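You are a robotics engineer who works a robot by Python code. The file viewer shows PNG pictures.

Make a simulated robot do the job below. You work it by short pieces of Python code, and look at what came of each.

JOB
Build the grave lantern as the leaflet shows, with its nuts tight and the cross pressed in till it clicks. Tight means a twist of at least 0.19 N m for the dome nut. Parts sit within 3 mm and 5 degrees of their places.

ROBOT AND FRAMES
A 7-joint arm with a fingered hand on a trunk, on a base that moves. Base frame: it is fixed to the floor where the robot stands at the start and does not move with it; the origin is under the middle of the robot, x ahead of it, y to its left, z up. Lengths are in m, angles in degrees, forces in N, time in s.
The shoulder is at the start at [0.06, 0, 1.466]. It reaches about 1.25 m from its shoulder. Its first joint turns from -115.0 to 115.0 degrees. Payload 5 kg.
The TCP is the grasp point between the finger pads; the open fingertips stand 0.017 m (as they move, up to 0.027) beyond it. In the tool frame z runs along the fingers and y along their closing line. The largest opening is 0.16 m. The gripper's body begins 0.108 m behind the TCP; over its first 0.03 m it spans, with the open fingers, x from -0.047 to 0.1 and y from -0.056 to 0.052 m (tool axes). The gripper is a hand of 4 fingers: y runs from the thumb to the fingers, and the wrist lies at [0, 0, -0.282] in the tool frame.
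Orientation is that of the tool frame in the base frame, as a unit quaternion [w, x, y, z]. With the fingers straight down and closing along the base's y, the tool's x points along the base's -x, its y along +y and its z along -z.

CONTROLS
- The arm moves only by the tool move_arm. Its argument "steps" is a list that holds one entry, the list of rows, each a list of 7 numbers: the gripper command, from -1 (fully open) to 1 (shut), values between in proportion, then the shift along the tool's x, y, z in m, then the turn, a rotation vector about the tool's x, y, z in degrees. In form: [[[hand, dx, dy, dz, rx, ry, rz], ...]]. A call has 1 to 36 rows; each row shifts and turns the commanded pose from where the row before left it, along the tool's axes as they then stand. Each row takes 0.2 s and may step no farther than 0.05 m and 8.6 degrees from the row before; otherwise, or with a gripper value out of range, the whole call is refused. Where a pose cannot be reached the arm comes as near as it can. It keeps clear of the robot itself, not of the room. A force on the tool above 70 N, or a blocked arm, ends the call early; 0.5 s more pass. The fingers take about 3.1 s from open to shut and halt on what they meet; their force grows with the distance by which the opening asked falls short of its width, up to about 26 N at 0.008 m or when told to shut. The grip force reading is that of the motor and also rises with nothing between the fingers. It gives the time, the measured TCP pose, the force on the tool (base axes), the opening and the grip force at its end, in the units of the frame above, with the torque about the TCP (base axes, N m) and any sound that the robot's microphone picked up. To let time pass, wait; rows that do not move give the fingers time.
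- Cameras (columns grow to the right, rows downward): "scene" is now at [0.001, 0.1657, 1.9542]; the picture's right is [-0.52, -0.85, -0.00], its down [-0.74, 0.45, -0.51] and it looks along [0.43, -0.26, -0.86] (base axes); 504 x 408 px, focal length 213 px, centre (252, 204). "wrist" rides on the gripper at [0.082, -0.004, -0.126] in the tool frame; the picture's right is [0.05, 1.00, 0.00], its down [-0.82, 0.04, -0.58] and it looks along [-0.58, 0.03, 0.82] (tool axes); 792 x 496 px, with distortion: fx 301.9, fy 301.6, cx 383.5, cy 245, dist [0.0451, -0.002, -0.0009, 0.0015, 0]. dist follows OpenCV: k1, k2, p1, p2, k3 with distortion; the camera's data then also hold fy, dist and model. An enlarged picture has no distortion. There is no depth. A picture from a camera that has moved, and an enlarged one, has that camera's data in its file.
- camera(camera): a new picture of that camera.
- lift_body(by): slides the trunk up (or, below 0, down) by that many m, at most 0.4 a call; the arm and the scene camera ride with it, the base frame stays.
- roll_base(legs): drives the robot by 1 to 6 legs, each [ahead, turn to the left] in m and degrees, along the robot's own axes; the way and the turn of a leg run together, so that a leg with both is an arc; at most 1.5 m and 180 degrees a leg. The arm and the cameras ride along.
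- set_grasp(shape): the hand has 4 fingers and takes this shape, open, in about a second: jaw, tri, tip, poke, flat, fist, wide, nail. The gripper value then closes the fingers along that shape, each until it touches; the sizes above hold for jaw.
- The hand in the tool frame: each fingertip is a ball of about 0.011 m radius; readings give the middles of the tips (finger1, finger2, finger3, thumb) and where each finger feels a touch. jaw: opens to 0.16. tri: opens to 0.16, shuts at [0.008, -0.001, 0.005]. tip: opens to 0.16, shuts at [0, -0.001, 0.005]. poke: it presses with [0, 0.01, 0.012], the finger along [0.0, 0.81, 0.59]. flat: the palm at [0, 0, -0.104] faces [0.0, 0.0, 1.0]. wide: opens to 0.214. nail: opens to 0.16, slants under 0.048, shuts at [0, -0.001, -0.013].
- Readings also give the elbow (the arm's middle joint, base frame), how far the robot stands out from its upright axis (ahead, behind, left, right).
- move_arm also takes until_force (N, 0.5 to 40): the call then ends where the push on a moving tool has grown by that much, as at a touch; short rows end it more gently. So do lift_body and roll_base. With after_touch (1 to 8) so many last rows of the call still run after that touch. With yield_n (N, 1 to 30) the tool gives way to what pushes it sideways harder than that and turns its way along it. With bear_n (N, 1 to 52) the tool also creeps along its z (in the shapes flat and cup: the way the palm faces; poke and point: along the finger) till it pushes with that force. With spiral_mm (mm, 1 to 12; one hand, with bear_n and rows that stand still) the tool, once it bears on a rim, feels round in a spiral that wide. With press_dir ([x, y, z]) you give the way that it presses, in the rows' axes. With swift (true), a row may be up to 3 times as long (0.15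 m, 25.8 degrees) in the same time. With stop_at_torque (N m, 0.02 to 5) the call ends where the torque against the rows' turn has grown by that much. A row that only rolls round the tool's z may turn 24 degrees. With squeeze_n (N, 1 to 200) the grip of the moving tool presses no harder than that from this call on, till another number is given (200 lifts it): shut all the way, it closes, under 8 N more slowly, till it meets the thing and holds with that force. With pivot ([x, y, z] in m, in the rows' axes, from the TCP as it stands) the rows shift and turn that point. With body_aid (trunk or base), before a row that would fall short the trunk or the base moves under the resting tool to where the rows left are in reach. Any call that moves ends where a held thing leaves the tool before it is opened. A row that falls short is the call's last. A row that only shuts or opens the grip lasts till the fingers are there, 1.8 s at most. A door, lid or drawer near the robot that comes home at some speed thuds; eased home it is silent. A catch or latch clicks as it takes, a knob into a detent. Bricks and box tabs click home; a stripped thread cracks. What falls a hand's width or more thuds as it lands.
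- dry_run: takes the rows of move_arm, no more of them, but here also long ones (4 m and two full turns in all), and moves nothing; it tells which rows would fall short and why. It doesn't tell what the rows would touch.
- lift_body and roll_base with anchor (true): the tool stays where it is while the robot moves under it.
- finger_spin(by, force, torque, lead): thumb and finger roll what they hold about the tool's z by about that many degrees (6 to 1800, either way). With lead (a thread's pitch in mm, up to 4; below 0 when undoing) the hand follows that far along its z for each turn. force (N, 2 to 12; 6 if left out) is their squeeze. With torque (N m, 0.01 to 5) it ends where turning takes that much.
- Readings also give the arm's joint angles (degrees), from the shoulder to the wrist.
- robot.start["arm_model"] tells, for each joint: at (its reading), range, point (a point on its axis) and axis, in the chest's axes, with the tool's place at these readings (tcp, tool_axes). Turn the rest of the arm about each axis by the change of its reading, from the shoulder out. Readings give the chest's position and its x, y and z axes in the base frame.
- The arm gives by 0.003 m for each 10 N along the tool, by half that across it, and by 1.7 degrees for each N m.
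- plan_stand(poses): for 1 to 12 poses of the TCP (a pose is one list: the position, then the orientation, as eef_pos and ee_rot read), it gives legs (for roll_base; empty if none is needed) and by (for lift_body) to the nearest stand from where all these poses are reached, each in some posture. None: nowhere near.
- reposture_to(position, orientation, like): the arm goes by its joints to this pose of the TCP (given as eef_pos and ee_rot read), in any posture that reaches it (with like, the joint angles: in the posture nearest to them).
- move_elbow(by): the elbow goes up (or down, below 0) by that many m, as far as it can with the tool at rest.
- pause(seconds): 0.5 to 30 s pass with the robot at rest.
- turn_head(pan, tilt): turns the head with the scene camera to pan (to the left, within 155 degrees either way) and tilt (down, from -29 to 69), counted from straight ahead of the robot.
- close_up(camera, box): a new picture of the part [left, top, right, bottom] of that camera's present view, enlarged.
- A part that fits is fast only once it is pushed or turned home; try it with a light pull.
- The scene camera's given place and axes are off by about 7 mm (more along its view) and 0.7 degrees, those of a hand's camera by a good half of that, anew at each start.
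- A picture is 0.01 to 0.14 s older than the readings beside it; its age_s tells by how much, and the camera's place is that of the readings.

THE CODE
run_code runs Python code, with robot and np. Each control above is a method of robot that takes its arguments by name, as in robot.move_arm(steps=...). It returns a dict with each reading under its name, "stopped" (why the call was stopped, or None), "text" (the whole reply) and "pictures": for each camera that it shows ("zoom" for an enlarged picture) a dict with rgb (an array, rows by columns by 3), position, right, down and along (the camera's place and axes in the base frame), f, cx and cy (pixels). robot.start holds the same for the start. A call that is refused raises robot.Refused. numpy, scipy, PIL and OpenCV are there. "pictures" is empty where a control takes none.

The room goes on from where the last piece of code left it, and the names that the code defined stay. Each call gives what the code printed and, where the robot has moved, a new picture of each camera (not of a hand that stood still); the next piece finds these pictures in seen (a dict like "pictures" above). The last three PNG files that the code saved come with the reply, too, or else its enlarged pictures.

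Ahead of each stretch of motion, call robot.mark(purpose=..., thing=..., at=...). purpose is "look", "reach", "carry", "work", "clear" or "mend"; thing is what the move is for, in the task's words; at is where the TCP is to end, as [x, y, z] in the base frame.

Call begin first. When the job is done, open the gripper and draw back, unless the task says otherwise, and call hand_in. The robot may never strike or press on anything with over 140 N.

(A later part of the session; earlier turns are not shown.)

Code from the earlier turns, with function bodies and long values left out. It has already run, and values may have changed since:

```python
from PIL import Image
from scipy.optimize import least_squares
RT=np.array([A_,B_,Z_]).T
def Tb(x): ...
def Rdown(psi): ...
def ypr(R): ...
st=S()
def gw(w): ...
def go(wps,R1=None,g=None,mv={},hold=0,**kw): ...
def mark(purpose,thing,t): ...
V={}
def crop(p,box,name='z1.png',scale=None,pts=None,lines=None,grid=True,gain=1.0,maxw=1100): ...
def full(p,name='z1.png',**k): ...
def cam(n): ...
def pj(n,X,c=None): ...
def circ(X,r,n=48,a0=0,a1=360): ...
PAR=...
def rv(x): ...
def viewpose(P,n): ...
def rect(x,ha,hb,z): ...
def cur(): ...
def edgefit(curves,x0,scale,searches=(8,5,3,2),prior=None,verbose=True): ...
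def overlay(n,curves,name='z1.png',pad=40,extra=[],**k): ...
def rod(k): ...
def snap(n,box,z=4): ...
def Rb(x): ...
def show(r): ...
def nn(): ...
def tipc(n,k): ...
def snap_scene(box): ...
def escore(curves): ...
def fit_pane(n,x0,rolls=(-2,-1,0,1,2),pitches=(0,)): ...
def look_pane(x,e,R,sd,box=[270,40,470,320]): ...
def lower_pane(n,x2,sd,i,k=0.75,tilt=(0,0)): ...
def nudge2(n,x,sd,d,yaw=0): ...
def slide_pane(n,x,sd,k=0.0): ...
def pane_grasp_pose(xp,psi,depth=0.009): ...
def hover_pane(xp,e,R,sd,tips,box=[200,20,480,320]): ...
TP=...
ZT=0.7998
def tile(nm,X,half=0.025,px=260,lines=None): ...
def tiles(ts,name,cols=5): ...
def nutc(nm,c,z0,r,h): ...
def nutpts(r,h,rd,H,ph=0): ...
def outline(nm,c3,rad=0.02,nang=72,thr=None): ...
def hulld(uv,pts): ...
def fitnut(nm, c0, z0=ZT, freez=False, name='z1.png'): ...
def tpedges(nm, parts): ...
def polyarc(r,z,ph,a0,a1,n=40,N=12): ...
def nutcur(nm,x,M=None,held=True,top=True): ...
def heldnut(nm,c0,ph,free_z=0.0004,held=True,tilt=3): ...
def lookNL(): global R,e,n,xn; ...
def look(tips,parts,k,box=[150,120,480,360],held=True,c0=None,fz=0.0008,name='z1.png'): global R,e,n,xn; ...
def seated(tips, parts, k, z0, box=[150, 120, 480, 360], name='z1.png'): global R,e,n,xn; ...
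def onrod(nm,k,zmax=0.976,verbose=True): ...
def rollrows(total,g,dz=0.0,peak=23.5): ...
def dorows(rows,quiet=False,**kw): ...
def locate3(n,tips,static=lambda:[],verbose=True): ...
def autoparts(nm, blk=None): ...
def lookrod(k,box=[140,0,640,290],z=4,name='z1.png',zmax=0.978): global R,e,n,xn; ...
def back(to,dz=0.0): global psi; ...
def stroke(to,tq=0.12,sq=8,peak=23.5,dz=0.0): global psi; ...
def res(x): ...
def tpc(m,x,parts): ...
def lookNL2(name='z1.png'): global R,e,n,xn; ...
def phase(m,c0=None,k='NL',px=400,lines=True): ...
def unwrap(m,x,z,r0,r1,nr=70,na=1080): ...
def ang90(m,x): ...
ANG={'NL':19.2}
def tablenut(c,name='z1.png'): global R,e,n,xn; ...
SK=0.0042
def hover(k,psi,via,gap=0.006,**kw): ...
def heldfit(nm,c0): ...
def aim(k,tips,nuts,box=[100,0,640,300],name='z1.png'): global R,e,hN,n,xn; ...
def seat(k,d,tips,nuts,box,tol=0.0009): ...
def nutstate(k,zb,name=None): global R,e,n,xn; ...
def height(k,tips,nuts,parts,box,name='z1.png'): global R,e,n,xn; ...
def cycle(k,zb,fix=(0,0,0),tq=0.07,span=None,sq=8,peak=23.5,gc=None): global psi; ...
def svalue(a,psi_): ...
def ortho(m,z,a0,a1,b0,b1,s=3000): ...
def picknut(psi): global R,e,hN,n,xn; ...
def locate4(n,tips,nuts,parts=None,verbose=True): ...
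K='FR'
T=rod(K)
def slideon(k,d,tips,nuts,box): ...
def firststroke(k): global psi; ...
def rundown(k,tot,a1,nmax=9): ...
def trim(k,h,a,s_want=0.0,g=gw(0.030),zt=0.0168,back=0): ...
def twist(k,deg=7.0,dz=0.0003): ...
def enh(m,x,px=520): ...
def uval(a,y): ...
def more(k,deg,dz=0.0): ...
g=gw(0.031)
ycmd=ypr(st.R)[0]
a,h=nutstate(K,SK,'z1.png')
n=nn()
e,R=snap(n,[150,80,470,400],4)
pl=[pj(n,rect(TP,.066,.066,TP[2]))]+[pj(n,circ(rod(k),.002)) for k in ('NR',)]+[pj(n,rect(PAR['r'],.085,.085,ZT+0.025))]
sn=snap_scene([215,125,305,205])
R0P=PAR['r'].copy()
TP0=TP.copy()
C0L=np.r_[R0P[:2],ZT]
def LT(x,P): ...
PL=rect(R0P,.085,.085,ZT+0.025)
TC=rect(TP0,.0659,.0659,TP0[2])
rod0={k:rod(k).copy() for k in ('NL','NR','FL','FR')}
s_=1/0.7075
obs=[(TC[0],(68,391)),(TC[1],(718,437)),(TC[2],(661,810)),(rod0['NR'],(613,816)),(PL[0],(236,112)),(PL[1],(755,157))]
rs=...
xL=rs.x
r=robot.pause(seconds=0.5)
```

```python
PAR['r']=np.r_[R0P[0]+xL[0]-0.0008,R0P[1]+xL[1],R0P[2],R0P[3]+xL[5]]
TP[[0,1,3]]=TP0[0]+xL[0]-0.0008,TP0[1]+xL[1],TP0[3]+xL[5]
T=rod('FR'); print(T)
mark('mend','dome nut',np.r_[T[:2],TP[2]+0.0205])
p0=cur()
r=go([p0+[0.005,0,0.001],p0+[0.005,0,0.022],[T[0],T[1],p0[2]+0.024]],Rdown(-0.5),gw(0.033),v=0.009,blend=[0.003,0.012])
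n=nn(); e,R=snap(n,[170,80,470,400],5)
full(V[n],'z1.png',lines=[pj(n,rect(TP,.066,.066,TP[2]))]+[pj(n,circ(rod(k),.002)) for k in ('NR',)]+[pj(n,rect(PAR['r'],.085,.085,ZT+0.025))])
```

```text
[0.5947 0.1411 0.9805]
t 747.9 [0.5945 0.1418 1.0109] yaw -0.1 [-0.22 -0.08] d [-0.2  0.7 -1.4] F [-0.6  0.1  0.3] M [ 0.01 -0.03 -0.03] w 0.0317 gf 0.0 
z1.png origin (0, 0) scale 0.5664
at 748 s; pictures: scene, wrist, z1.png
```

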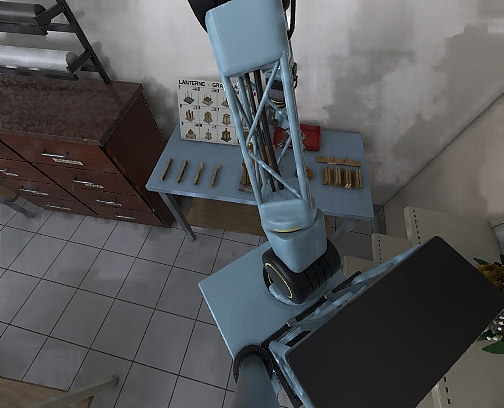

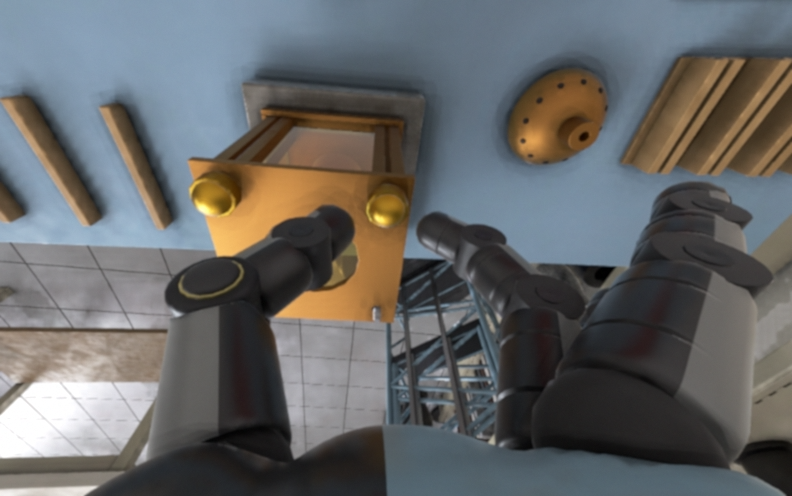

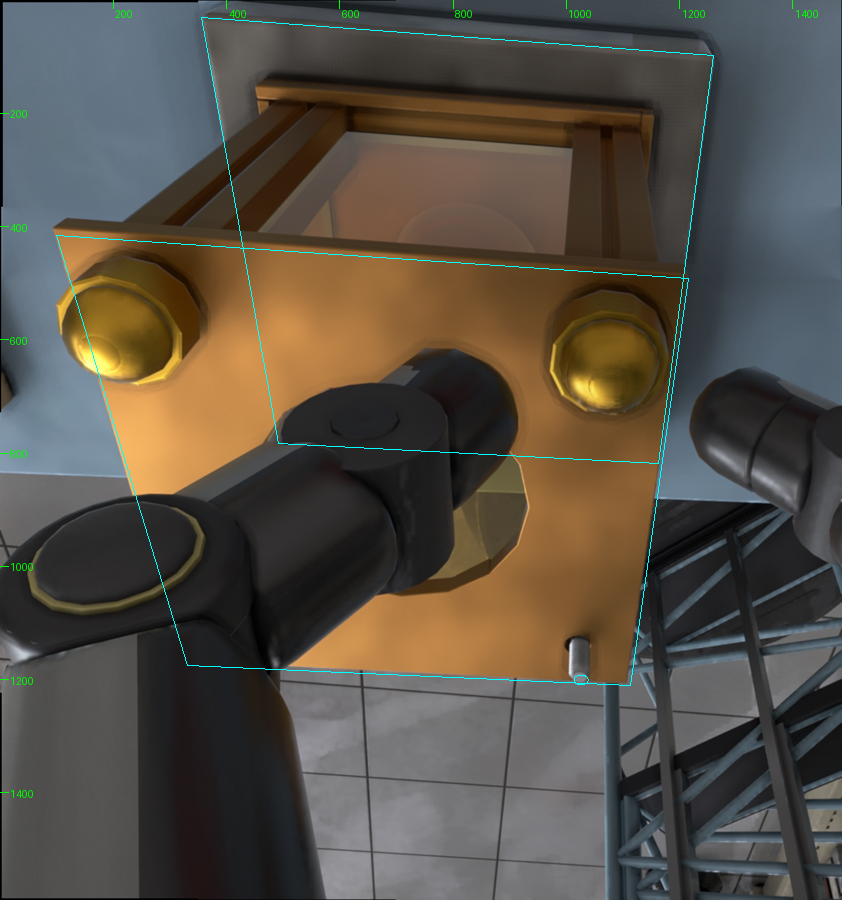

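```python
ANG['FL']-=0.95; ANG['NL']-=0.95; ANG['FR']=70.3-0.95; RODS_ON=['NL','FL','FR']
def f(x):
    PAR['r']=np.r_[x[0],x[1],R0P[2],x[2]]; TP[[0,1,3]]=x[3:6]
    PAR['v_'+n]=np.r_[0,0,x[8],0,0,0]; V[n]['est']=viewpose(PAR,n)
    return tipc(n,'NR')+nutcur(n,np.r_[rod('FL')[:2],TP[2]+SK,0,0,x[6]],held=False,top=False)[:3]+nutcur(n,np.r_[rod('FR')[:2],TP[2]+SK,0,0,x[7]],held=False)+tpedges(n,[(0,1,0.03,0.97),(1,2,0.3,0.97),(2,3,0.03,0.7),(0,3,0.25,0.4)])
x0=np.r_[PAR['r'][[0,1,3]],TP[[0,1,3]],ANG['FL'],ANG['FR'],0.01]
best=max((escore(f(x0+[a_,b_,y,a_,b_,y,0,0,0])),a_,b_,y) for a_ in np.arange(-.002,.0021,.0004) for b_ in np.arange(-.002,.0021,.0004) for y in (-.4,-.2,0,.2,.4))
x0=x0+[best[1],best[2],best[3]]*2+[0,0,0] if False else x0+np.array([best[1],best[2],best[3]]*2+[0,0,0])
x=edgefit(f,x0,[.001,.001,1,.001,.001,1,1,1,1],searches=(5,3,2,2),prior=[.002,.002,1,.002,.002,1,5,5,1]); C=f(x); overlay(n,C,'z1.png')
T=rod('FR'); e,R=V[n]['_tcp']; ANG['FL'],ANG['FR']=x[6],x[7]
print(ang90(n,np.r_[T[:2],TP[2]+SK,0,0,x[7]]),'in hand',R.T@(np.r_[T[:2],TP[2]+SK]-e),'u',uval(x[7],ypr(RT@R)[0]))
```

```text
fit [ 0.5476  0.1924 -1.6839  0.5471  0.1928 -1.9304 62.098  69.4077 -0.0828] med res 0.25 sd [0.     0.     0.014  0.     0.     0.0409 0.5013 0.4433 0.0386]
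z1.png origin (81, 363) scale 0.9632
(np.float64(69.4), array([ 7.2, -7.8, -0.3]), np.float64(0.08)) in hand [0.0015 0.0004 0.0382] u 20.52232388852019
at 748 s; pictures: z1.png
```

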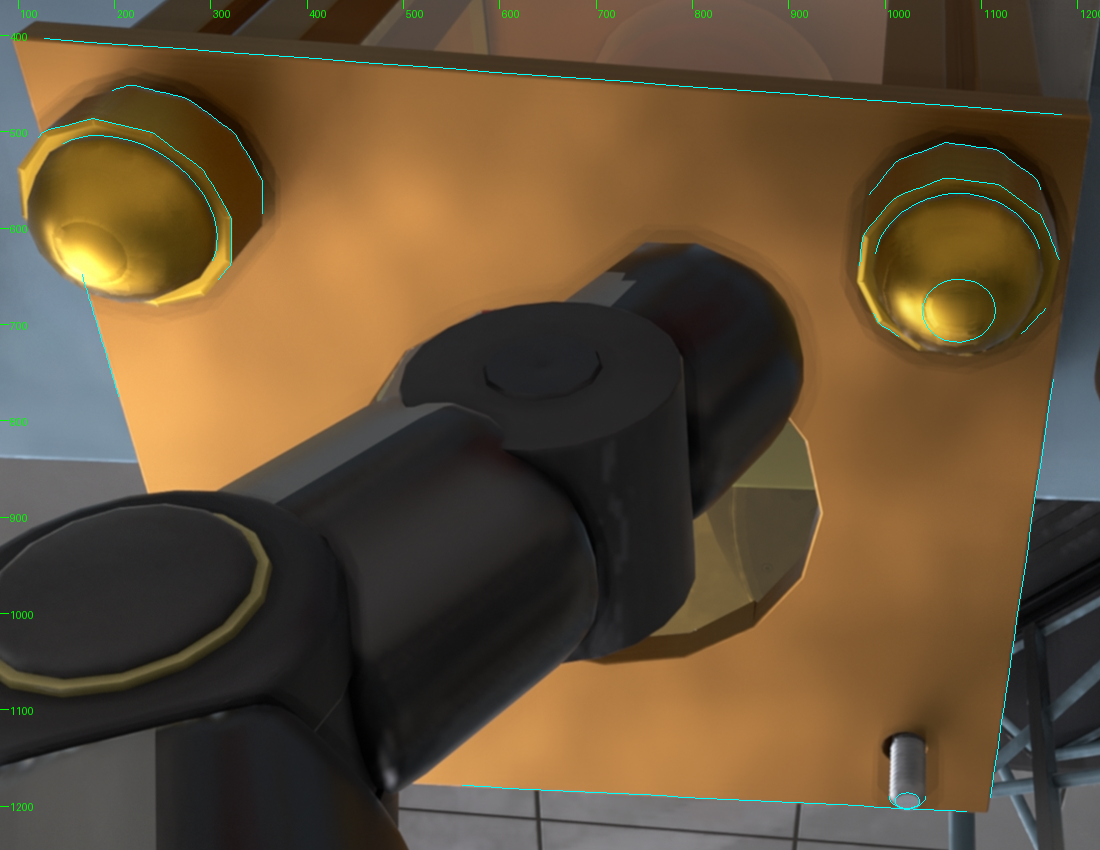

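```python
def angle_in(m,c,ph0=None,held=False,top=False):
    H_,W_=V[m]['rgb'].shape[:2]; uv=pj(m,np.r_[c[:2],c[2]+0.005])[0]
    if not(30<uv[0]<W_-30 and 30<uv[1]<H_-30): return None
    cur_=lambda x: nutcur(m,x,held=held,top=top)[:3]
    best=max((escore(cur_(np.r_[c+[da,db,0],0,0,ph])),da,db,ph) for da in np.arange(-.002,.00201,.0004) for db in np.arange(-.002,.00201,.0004) for ph in range(0,30,6))
    cand=[edgefit(cur_,np.r_[c+[best[1],best[2],0],0,0,ph+.01],[.001]*3+[1]*3,searches=(3,2,2),prior=[.002,.002,.0003,.1,.1,10],verbose=False) for ph in range(0,30,6)]
    x=max(cand,key=lambda y: escore(cur_(y)[:2])); return x
ts=[]
new={k:rod(k).copy() for k in rod0}
for k,lst in (('FL',['w169','w170','w176','w178','w179','w204','w206']),('NL',['w135','w139','w140','w142','w149','w159'])):
    for m in lst:
        if m not in V: continue
        c=np.r_[(new if int(m[1:])>=203 else rod0)[k][:2],TP[2]+SK]; x=angle_in(m,c)
        if x is None: print(k,m,'-'); continue
        print(k,m,V[m]['read']['time_s'],round(x[5]%30,1),ang90(m,x)); ts.append(tile(m,x[:3]+[0,0,0.01],half=0.02,px=300,lines=[pj(m,P) for _,P in nutcur(m,x,held=False)[:3]]))
tiles(ts,'z1.png',4); print(n)
```

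```text
FL w169 629.1 29.2 (np.float64(59.2), array([-7.8, -0.3,  7.2]), np.float64(0.066))
FL w170 629.1 29.3 (np.float64(59.3), array([-7.9, -0.4,  7.1]), np.float64(0.068))
FL w176 645.4 29.1 (np.float64(59.1), array([-7.6, -0.1,  7.4]), np.float64(0.071))
FL w178 645.4 29.0 (np.float64(59.0), array([-7.6, -0.1,  7.4]), np.float64(0.069))
FL w179 647.1 29.2 (np.float64(59.2), array([-7.5,  0. ,  7.5]), np.float64(0.07))
FL w204 733.7 1.8 (np.float64(61.8), array([  4.3, -10.7,  -3.2]), np.float64(0.081))
FL w206 747.9 2.0 (np.float64(62.0), array([ 7.2, -7.8, -0.3]), np.float64(0.065))
NL w135 541.4 19.1 (np.float64(19.1), array([-0.3,  7.2, -7.8]), np.float64(0.07))
NL w139 554.6 19.3 (np.float64(19.3), array([ 0.1,  7.6, -7.4]), np.float64(0.068))
NL w140 554.6 19.1 (np.float64(19.1), array([ 0.2,  7.7, -7.3]), np.float64(0.07))
NL w142 557.5 19.2 (np.float64(19.2), array([ 0.1,  7.6, -7.4]), np.float64(0.071))
NL w149 576.2 19.2 (np.float64(19.2), array([ 0.6,  8.1, -6.9]), np.float64(0.048))
NL w159 606.5 19.1 (np.float64(19.1), array([ 0.3,  7.8, -7.2]), np.float64(0.056))
w206
at 748 s; pictures: z1.png
```

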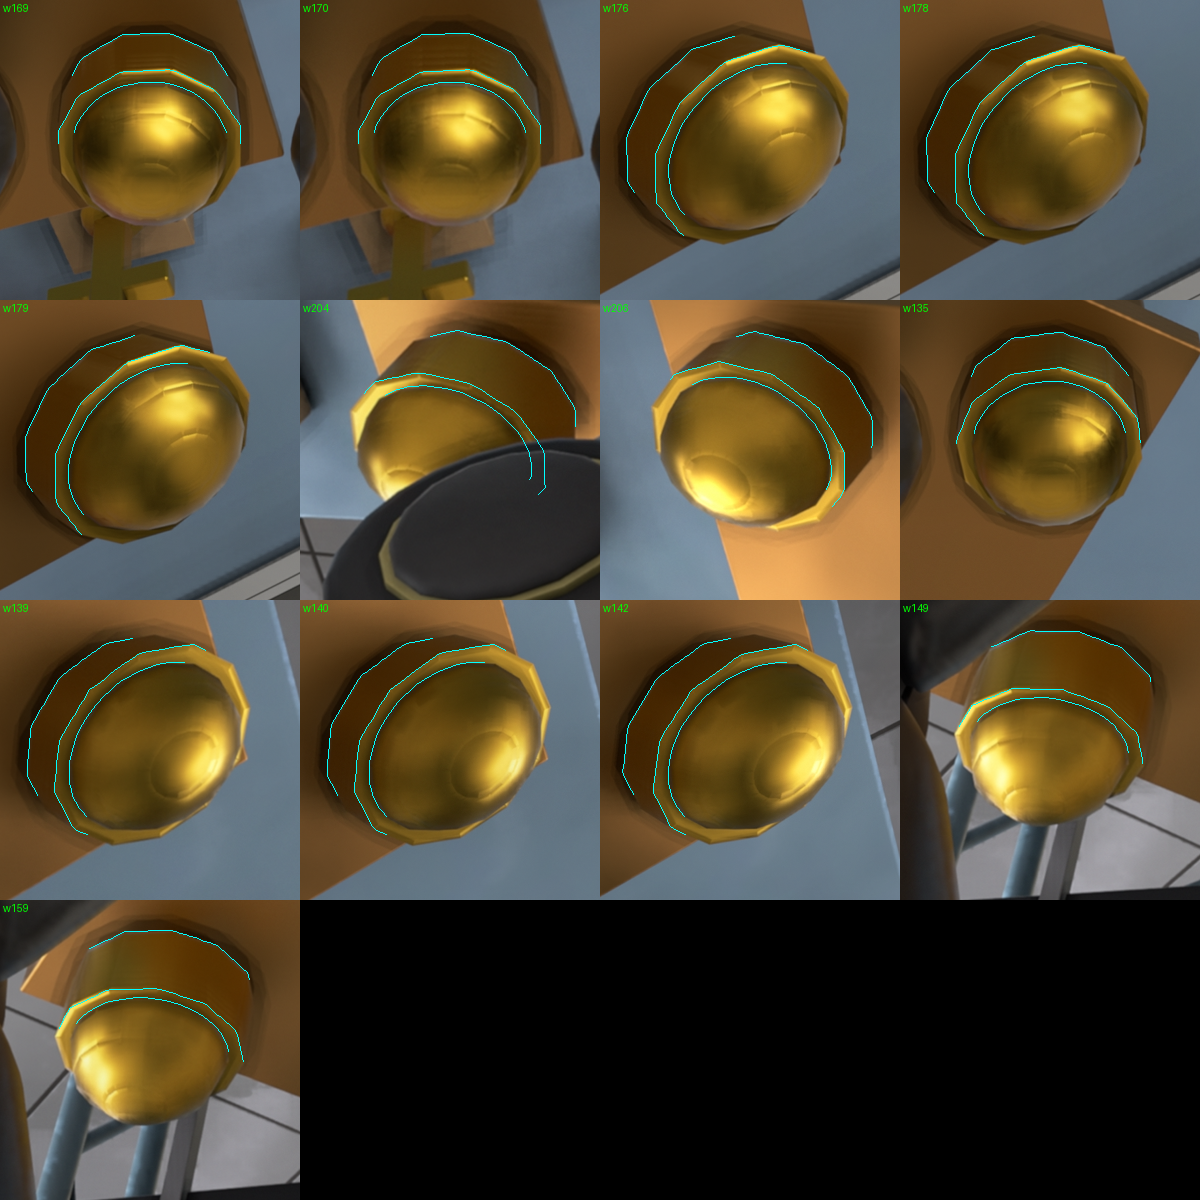

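```python
ANG['FL']=62.0; ANG['FR']=69.4
def lower_on(k,h,psi_,z_hover=0.004):
    # from a hover where the nut shows at h (tool axes) down to the plate
    d=R@(h-np.array([0.0002,-0.0008,0.0165])); p=cur()+d
    r=go([p+[0,0,z_hover]],Rdown(psi_),gw(0.031),v=0.01,ease=False)
    a,h=nutstate(k,SK); d=R@(h-np.array([0.0002,-0.0008,0.0165])); lat=d[:2]*0.7*(np.hypot(*d[:2])>0.0005)
    p=cur()+[lat[0],lat[1],d[2]*0.5]
    r=go([p,p+[0,0,d[2]*0.5-0.0003]],v=0.0012,ease=False,blend=0.0003)
    a,h=nutstate(k,SK,'z1.png'); print('   u',round(uval(a,ypr(RT@R)[0]),1),'Fz',st.last['contact_force'][2]); return a,h
K='FR'; a,h=lower_on(K,R.T@(np.r_[T[:2],TP[2]+SK]-e),-1.0)
```

```text
t 748.7 [0.5953 0.1407 0.9923] yaw -0.71 [-0.22 -0.08] d [-0.6  0.8 -2.3] F [-0.8  0.3  0.7] M [0.02 0.02 0.01] w 0.0302 gf 0.2 
   angle 69.1 (amp 0.070 err 0.5) in hand [-0.1 -1.1 20.3] prism over plate 4.5
t 749.8 [0.5965 0.1402 0.99  ] yaw -0.56 [-0.22 -0.08] d [ 0.5  0.3 -0.4] F [0.7 0.6 0. ] M [-0.02  0.04  0.  ] w 0.0302 gf 0.1 
   angle 69.3 (amp 0.073 err 0.3) in hand [ 0.  -0.1 17. ] prism over plate 4.3
   u 20.1 Fz 0.0
at 750 s; pictures: scene, wrist, z1.png
```

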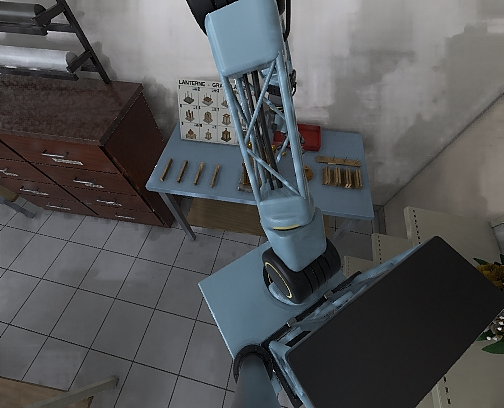

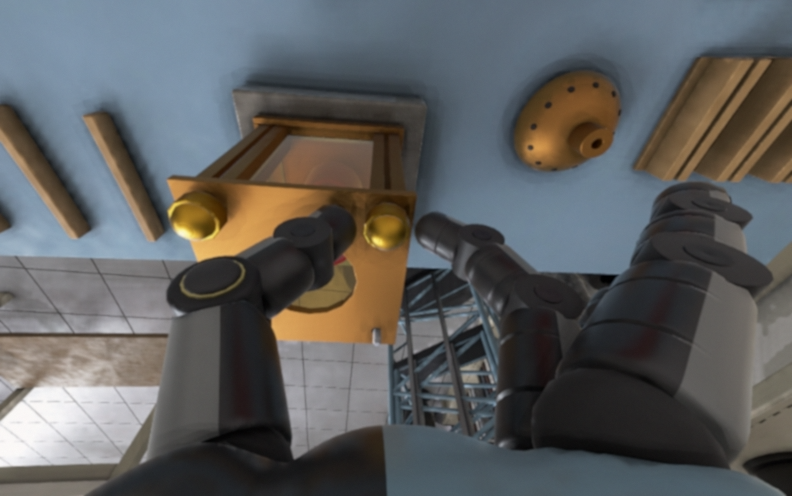

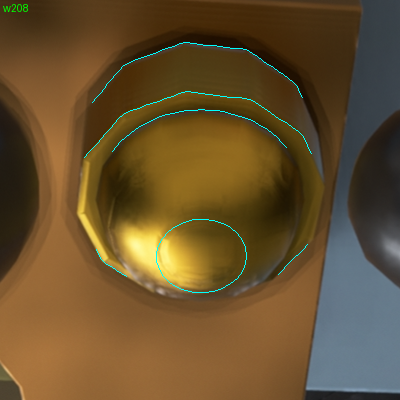

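```python
mark('work','dome nut',np.r_[T[:2],TP[2]+0.0205])
def twist(k,deg=10.0,dz=0.0002,pre=0.0007):
    r=dorows(([[st.g,0,0,pre,0,0,0]] if pre else [])+[[1,0,0,0,0,0,0]],squeeze_n=200)
    if r['gripper_force']<22: r=dorows([[1,0,0,0,0,0,0]]*2)
    r=dorows([[1,0,0,dz,0,0,deg/2]]*2,stop_at_torque=0.4); print(r['moment'],r['fingertips'][1],r['fingertips'][3])
    r2=robot.pause(seconds=0.5); st.last=r2; print('steady',r2['moment'],Tb(r2['mean force']),r2['gripper_force'])
    a,h=nutstate(k,SK,'z1.png'); print('   u',round(uval(a,ypr(RT@R)[0]),1)); return r2,a,h
r,a,h=twist(K,10)
```

```text
t 751.3 [0.5965 0.1401 0.9897] yaw -0.56 [-0.15  0.07] d [ 0.6  0.3 -0. ] F [-0.4 -0.2 -0.1] M [0.04 0.02 0.04] w 0.0136 gf 26.4 
t 752.2 [0.5957 0.1414 0.9887] yaw -10.01 [-0.17  0.19] d [-0.2  1.5 -0.6] F [ 0.2 -0.5  3.9] M [ 0.04 -0.02  0.14] w 0.0132 gf 26.0 
[0.02, -0.04, 0.14] [0.0006, 0.0155, 0.0053] [0.0005, -0.0167, 0.0035]
steady [0.01, -0.03, 0.21] [0.041 0.245 4.08 ] 26.2
   angle 64.3 (amp 0.033 err 0.3) in hand [ 0.   0.4 16.5] prism over plate 3.9
   u 15.6
at 753 s; pictures: scene, wrist, z1.png
```

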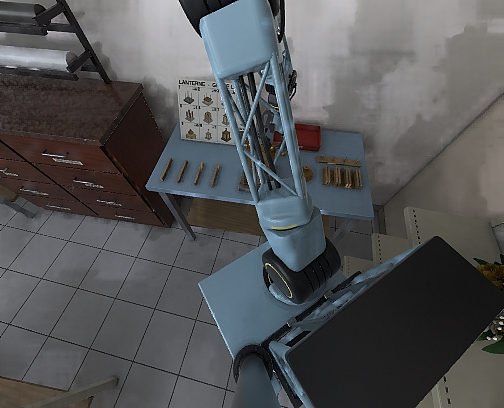

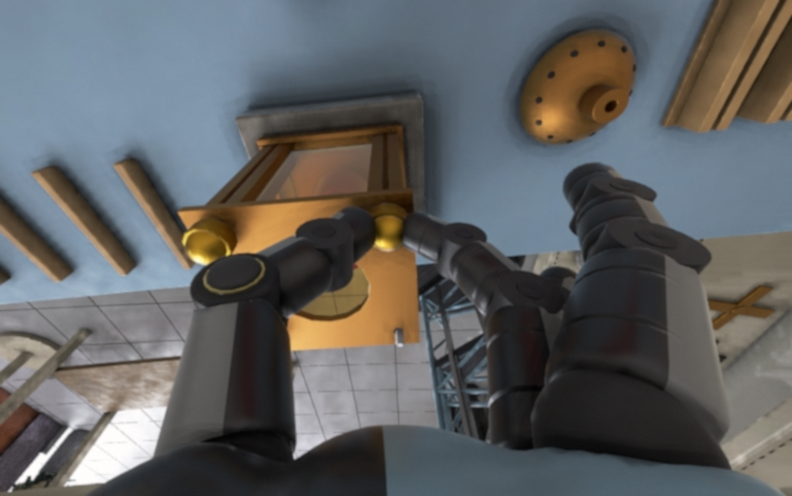

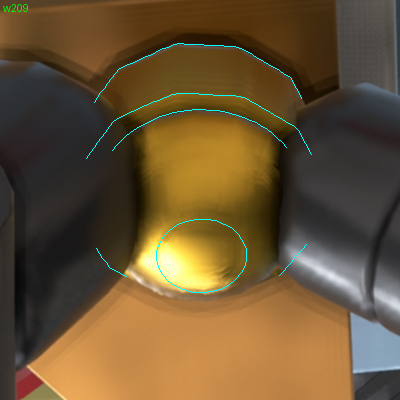

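```python
def more(k,deg,dz=0.0001):
    m=max(1,int(round(deg/4)))
    r=dorows([[1,0,0,dz/m,0,0,deg/m]]*m,stop_at_torque=0.35)
    r2=robot.pause(seconds=0.5); st.last=r2; print('steady',r2['moment'],Tb(r2['mean force']),r2['gripper_force'])
    a,h=nutstate(k,SK,'z1.png'); print('   u',round(uval(a,ypr(RT@R)[0]),1),r['fingertips'][1],r['fingertips'][3]); return r2,a,h
r,a,h=more(K,6)
```

```text
t 753.4 [0.5958 0.1413 0.9889] yaw -15.81 [-0.07  0.34] d [-0.1  1.4 -0.3] F [ 1.3 -0.9  4.2] M [ 0.01 -0.    0.26] w 0.0132 gf 26.4 
steady [0.03, -0.07, 0.29] [ 0.5394 -0.5258  3.76  ] 25.9
   angle 60.7 (amp 0.050 err 1.8) in hand [-0.1  0.4 16.8] prism over plate 4.3
   u 13.6 [0.0002, 0.0156, 0.0064] [0.0005, -0.0167, 0.0035]
at 754 s; pictures: scene, wrist, z1.png
```

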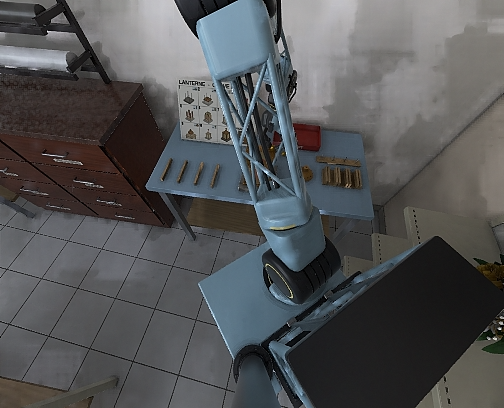

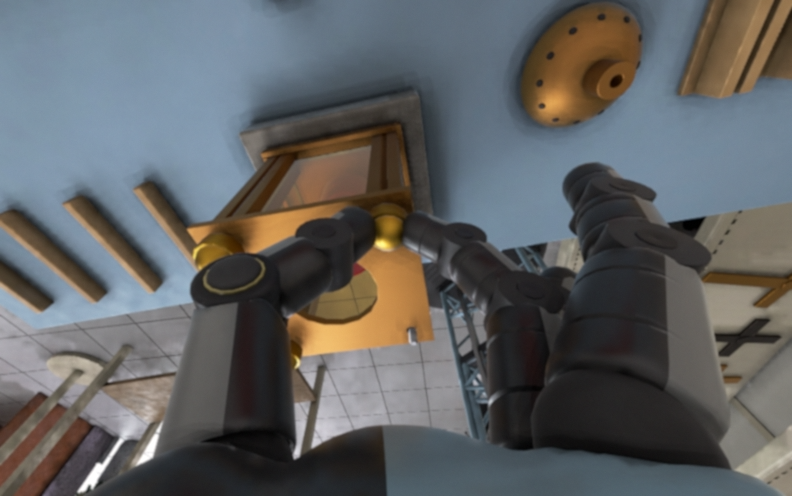

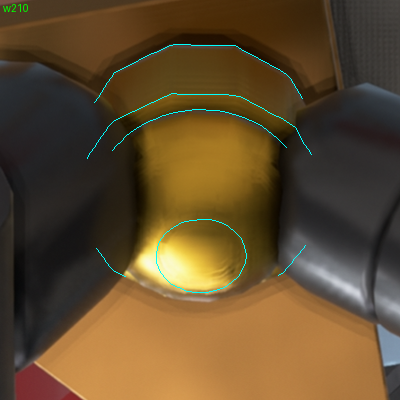

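```python
r,a,h=more(K,4,0.0)
```

```text
t 754.4 [0.5954 0.1413 0.989 ] yaw -19.7 [-0.02  0.11] d [-0.5  1.4 -0.2] F [ 1.9 -0.6  3.9] M [ 0.05 -0.03  0.28] w 0.0132 gf 26.2 
steady [0.07, -0.1, 0.31] [1.8949 0.6279 3.38  ] 25.8
   angle 58.0 (amp 0.048 err 1.9) in hand [ 0.4  0.3 16.8] prism over plate 4.8
   u 12.2 [0.0002, 0.0156, 0.0064] [0.0005, -0.0167, 0.0035]
at 755 s; pictures: scene, wrist, z1.png
```

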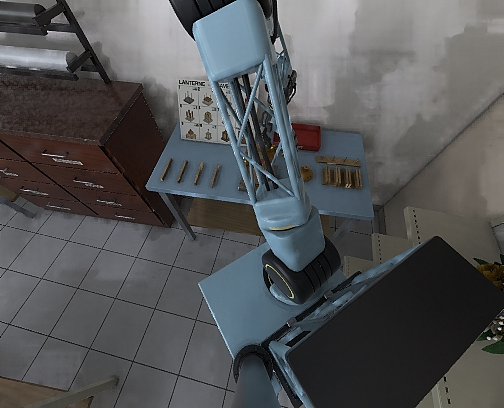

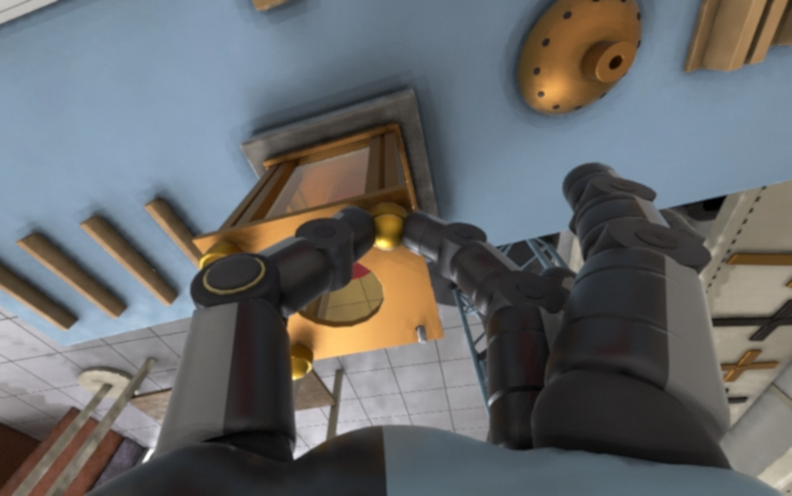

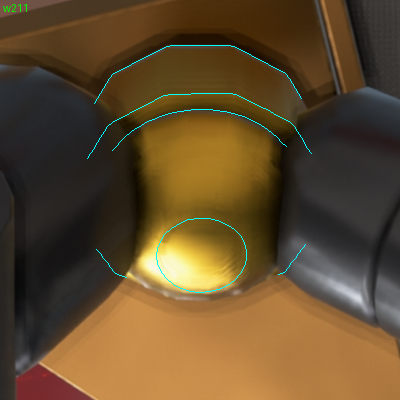

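```python
mark('clear','dome nut',cur()+[0,0,0.03])
r=dorows([[gw(0.036),0,0,0,0,0,0]]); a,h=nutstate(K,SK,'z1.png'); ANG['FR']=a
n=nn(); e,R=snap(n,[170,80,480,400],5)
full(V[n],'z2.png',lines=[pj(n,rect(TP,.066,.066,TP[2]))]+[pj(n,circ(rod(k),.002)) for k in ('NR',)]+[pj(n,rect(PAR['r'],.085,.085,ZT+0.025))])
x=angle_in(n,np.r_[rod('NL')[:2],TP[2]+SK]); print(x)
```

```text
t 757.7 [0.5954 0.1402 0.9886] yaw -19.35 [0.09 0.13] d [-0.5  0.3 -0.6] F [-1.1  0.2 -0.9] M [ 0.02  0.03 -0.03] w 0.0359 gf 0.0 
   angle 58.7 (amp 0.067 err 0.4) in hand [ 0.1  0.4 17.2] prism over plate 3.8
z2.png origin (0, 0) scale 0.5664
[ 0.4988  0.2428  0.9722  0.0042 -0.0188 21.3716]
at 758 s; pictures: scene, wrist, z1.png, z2.png
```

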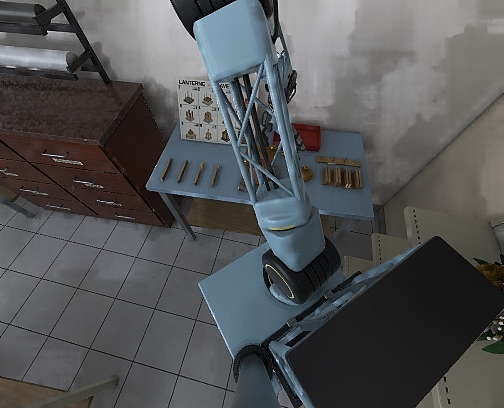

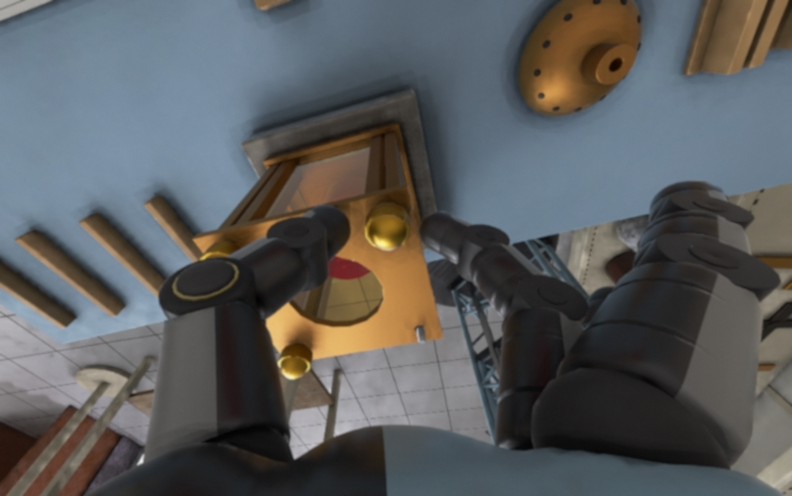

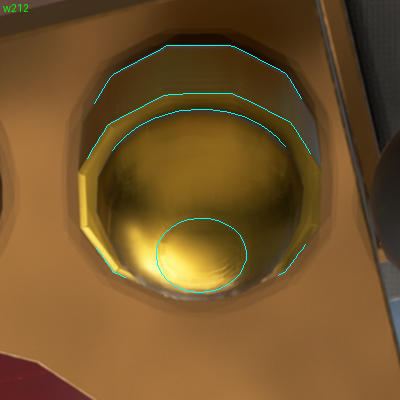

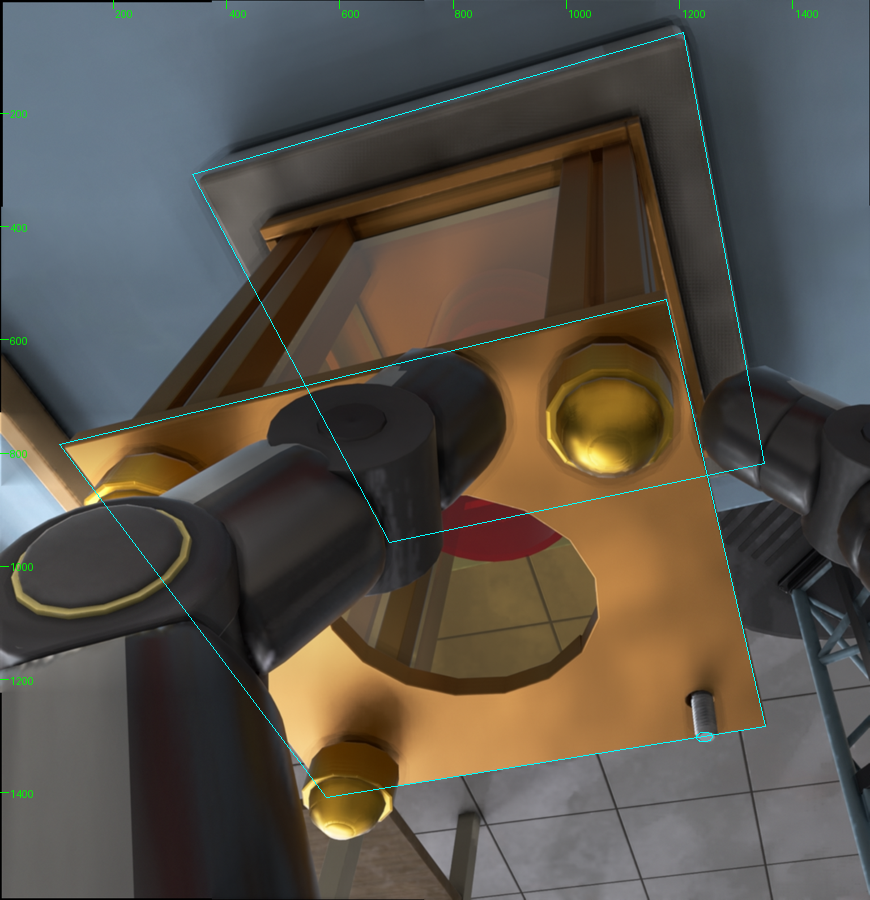

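```python
ANG['NL']=21.4
X=np.array([0.735,0.19,0.855]); L=[]
for nm,p in V.items():
    if 'est' not in p: continue
    o,Rc=cam(nm); q=(X-o)@Rc
    if q[2]<0.05: continue
    uv=pj(nm,X)[0]; H_,W_=p['rgb'].shape[:2]; s=p['f']/q[2]*0.001
    if 25*s<uv[0]<W_-25*s and 25*s<uv[1]<H_-25*s: L.append((round(float(s),2),nm))
L=sorted(L,reverse=True); print(L[:40])
tiles([tile(nm,X,half=0.05,px=200) for s,nm in L[:30]],'z1.png',6)
```

```text
[(5.74, 'w13'), (5.3, 'w142'), (5.15, 'w141'), (5.11, 'w140'), (4.82, 'w179'), (4.74, 'w177'), (4.73, 'w178'), (4.69, 'w176'), (4.09, 'w139'), (3.87, 'w122'), (3.84, 'w124'), (3.84, 'w100'), (3.77, 'w123'), (3.55, 'w170'), (3.38, 'w113'), (3.34, 'w88'), (3.31, 'w131'), (3.01, 'w91'), (2.96, 'w33'), (2.75, 'w74'), (2.74, 'w73'), (2.66, 'w171'), (2.61, 'w90'), (2.6, 'w72'), (2.56, 'w1'), (2.51, 'w89'), (1.56, 'w0b'), (1.14, 's9'), (1.14, 's8'), (1.14, 's7'), (1.14, 's6'), (1.14, 's304'), (1.14, 's3'), (1.14, 's249'), (1.14, 's211'), (1.14, 's2'), (1.14, 's164'), (1.14, 's13'), (1.14, 's12'), (1.14, 's11')]
at 758 s; pictures: z1.png
```

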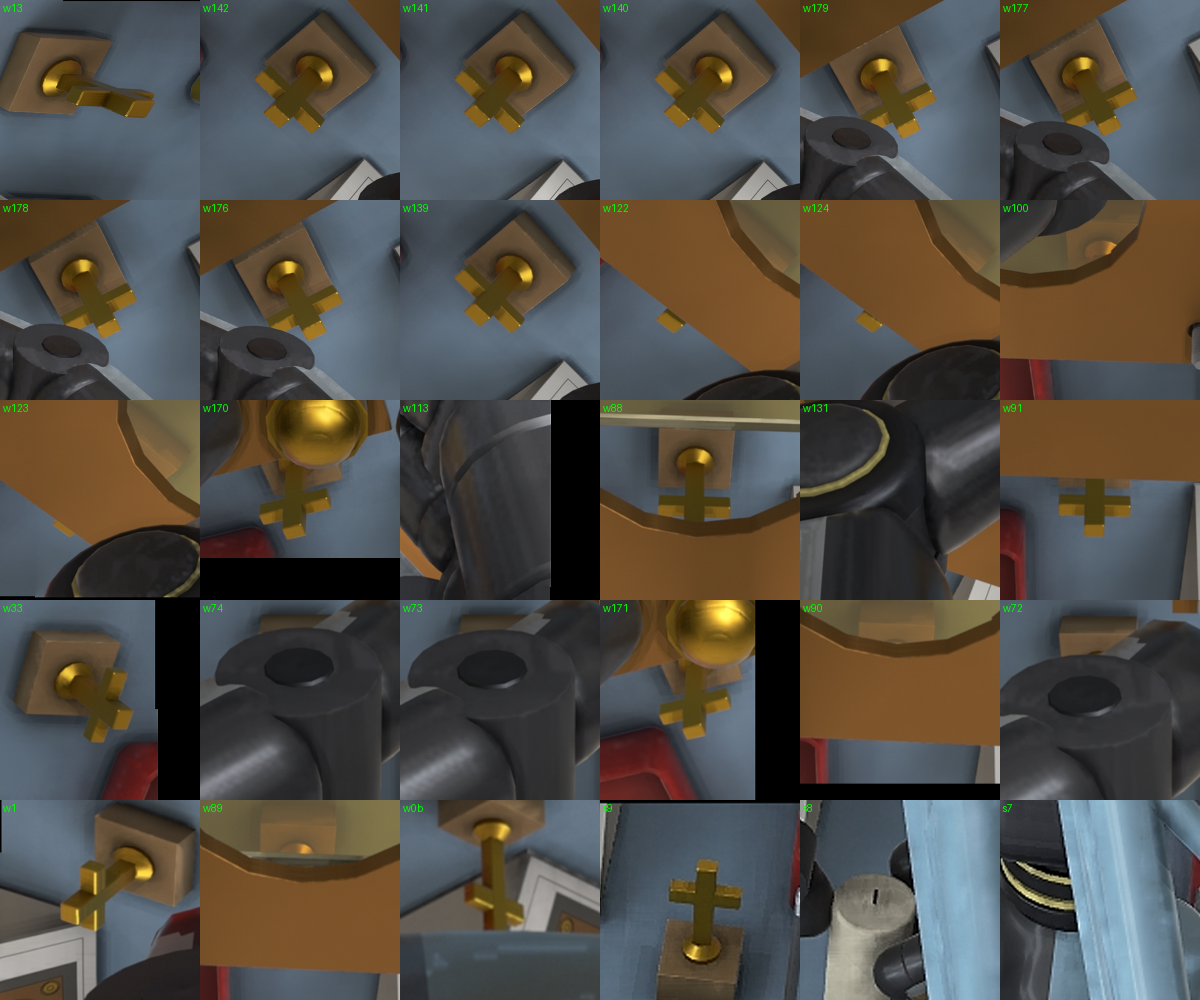

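```python
def cropX(m,X,half,name,lines=None,gain=1.3):
    o,Rc=cam(m); q=(np.array(X)-o)@Rc; uv=pj(m,X)[0]; h=V[m]['f']/q[2]*half
    return crop(V[m],[uv[0]-h,uv[1]-h,uv[0]+h,uv[1]+h],name,lines=lines,gain=gain,maxw=800)
cropX('w140',X,0.04,'z1.png'); cropX('w1',X,0.045,'z2.png'); cropX('w33',X,0.042,'z3.png')
```

```text
z1.png origin (165, 647) scale 1.956
z2.png origin (14, 660) scale 3.4783
z3.png origin (861, 240) scale 3.2129
at 758 s; pictures: z1.png, z2.png, z3.png
```

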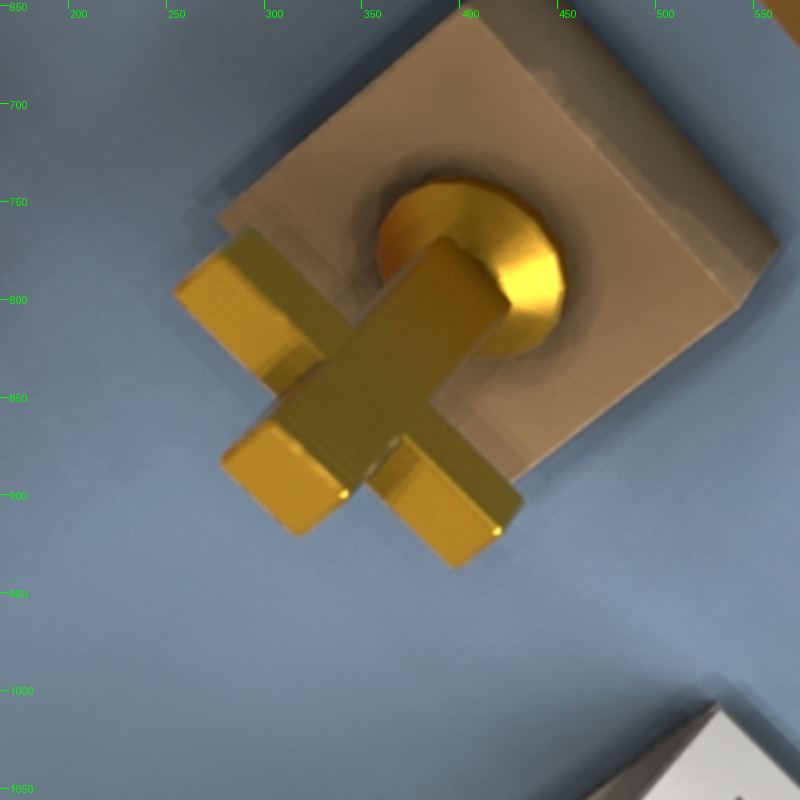

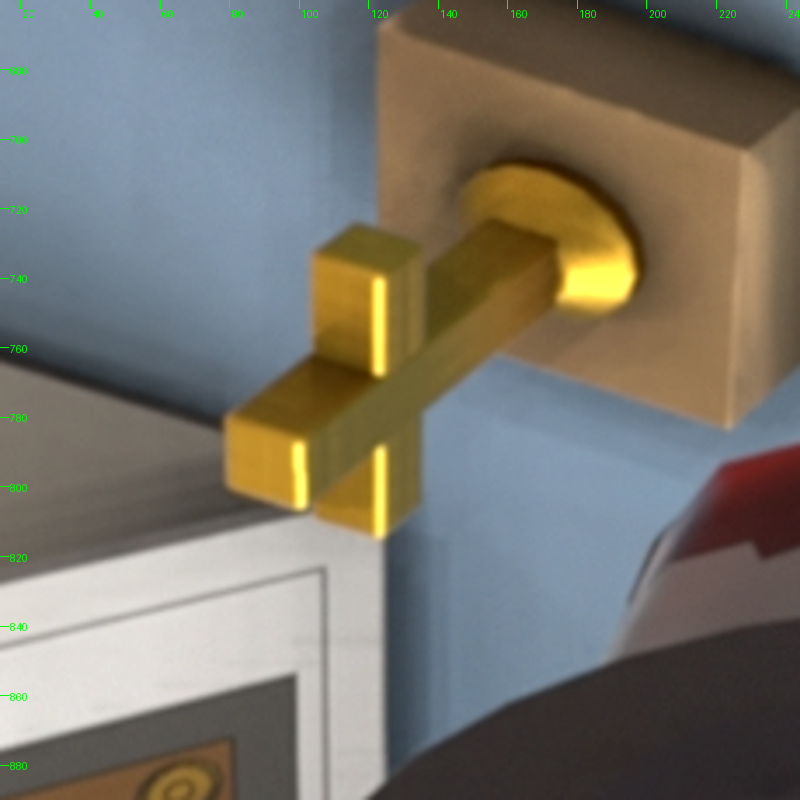

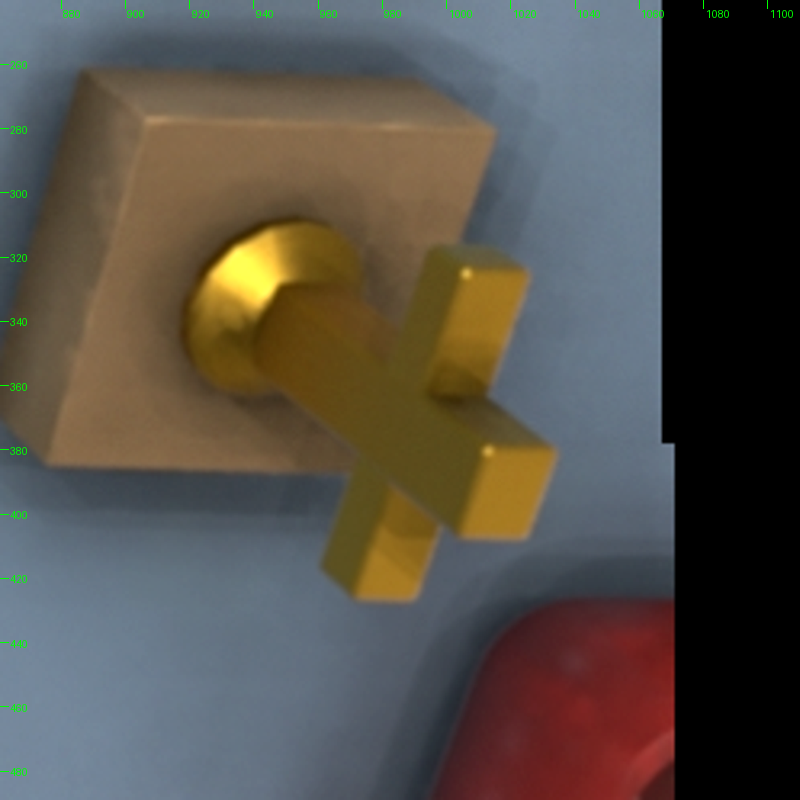

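```python
sn=snap_scene([150,60,380,240]); full(V[sn],'z1.png'); print(sn)
r=robot.camera(camera='wrist'); Image.fromarray(r['pictures']['wrist']['rgb'].astype(np.uint8)).save('z2.png')
print(st.last['joint angles'], st.last["joints allow a turn about the tool's z of"], cur(), ypr(st.R))
```

```text
z1.png origin (0, 0) scale 0.7971
s313
[-6.9, 31.0, -45.5, 118.1, 32.3, 43.7, 90.9] [110.0, -350.0] [0.5959 0.1399 0.9892] (np.float64(-21.0), array([-0., -0.]))
at 758 s; pictures: z1.png, z2.png
```

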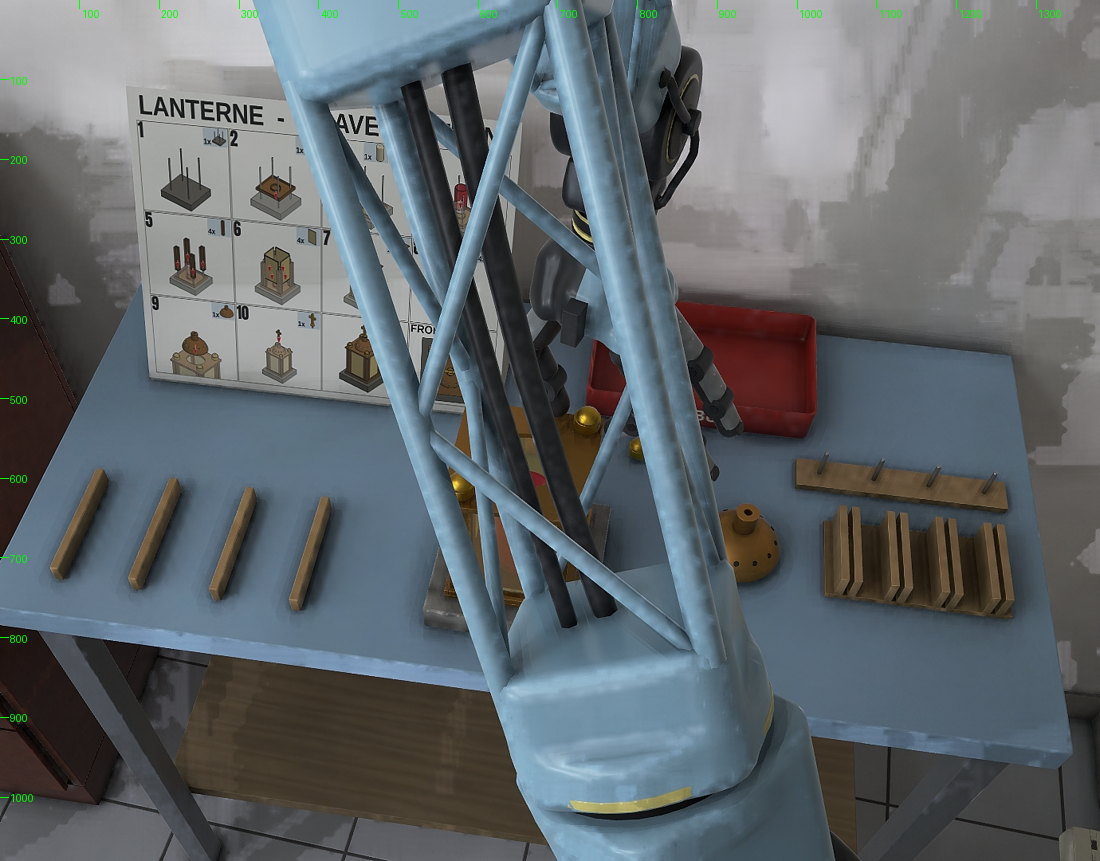

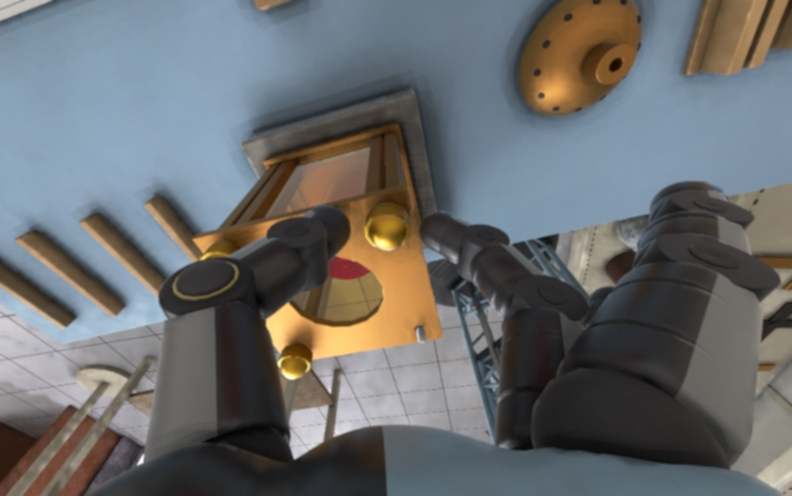

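```python
psi=-10; c=np.array([0.736,0.079,0.8025])
p0=cur()
mark('clear','dome nut',p0+[0,0,0.02])
r=go([p0+[0,0,0.02]],v=0.008,ease=False,mv=dict(until_force=6))
if not r['stopped']:
    mark('reach','dome nut',[0.736,0.079,0.8195])
    r=go([p0+[0,0,0.055],[0.736,0.079,1.03],[0.736,0.079,0.856]],Rdown(psi),gw(0.031),blend=[0.02,0.07],rspan=(0.15,0.7),gspan=(0.15,0.6),v=0.035)
    tablenut(c)
```

```text
t 758.9 [0.5956 0.1404 1.008 ] yaw -20.27 [0.21 0.15] d [-0.3  0.5 -1.2] F [ 0.1 -0.1  0.6] M [-0.01  0.02  0.02] w 0.0357 gf 0.2 
t 761.7 [0.7367 0.0808 0.8547] yaw -9.5 [-0.08 -0.14] d [ 0.7  1.8 -1.3] F [-0.2 -0.2  0.3] M [ 0.02 -0.07  0.03] w 0.0313 gf 0.0 
nut [0.7355 0.0795] dz -0.0 phase 13.0 n 67 res 1.05
tcp [0.7369 0.0809 0.8545] (np.float64(-9.52), array([-0.11, -0.09])) nut [ 0.7358  0.0794  0.8025  0.0052 -0.0107 43.409 ] in hand [-0.8  1.6 52.1]
at 762 s; pictures: scene, wrist, z1.png
```

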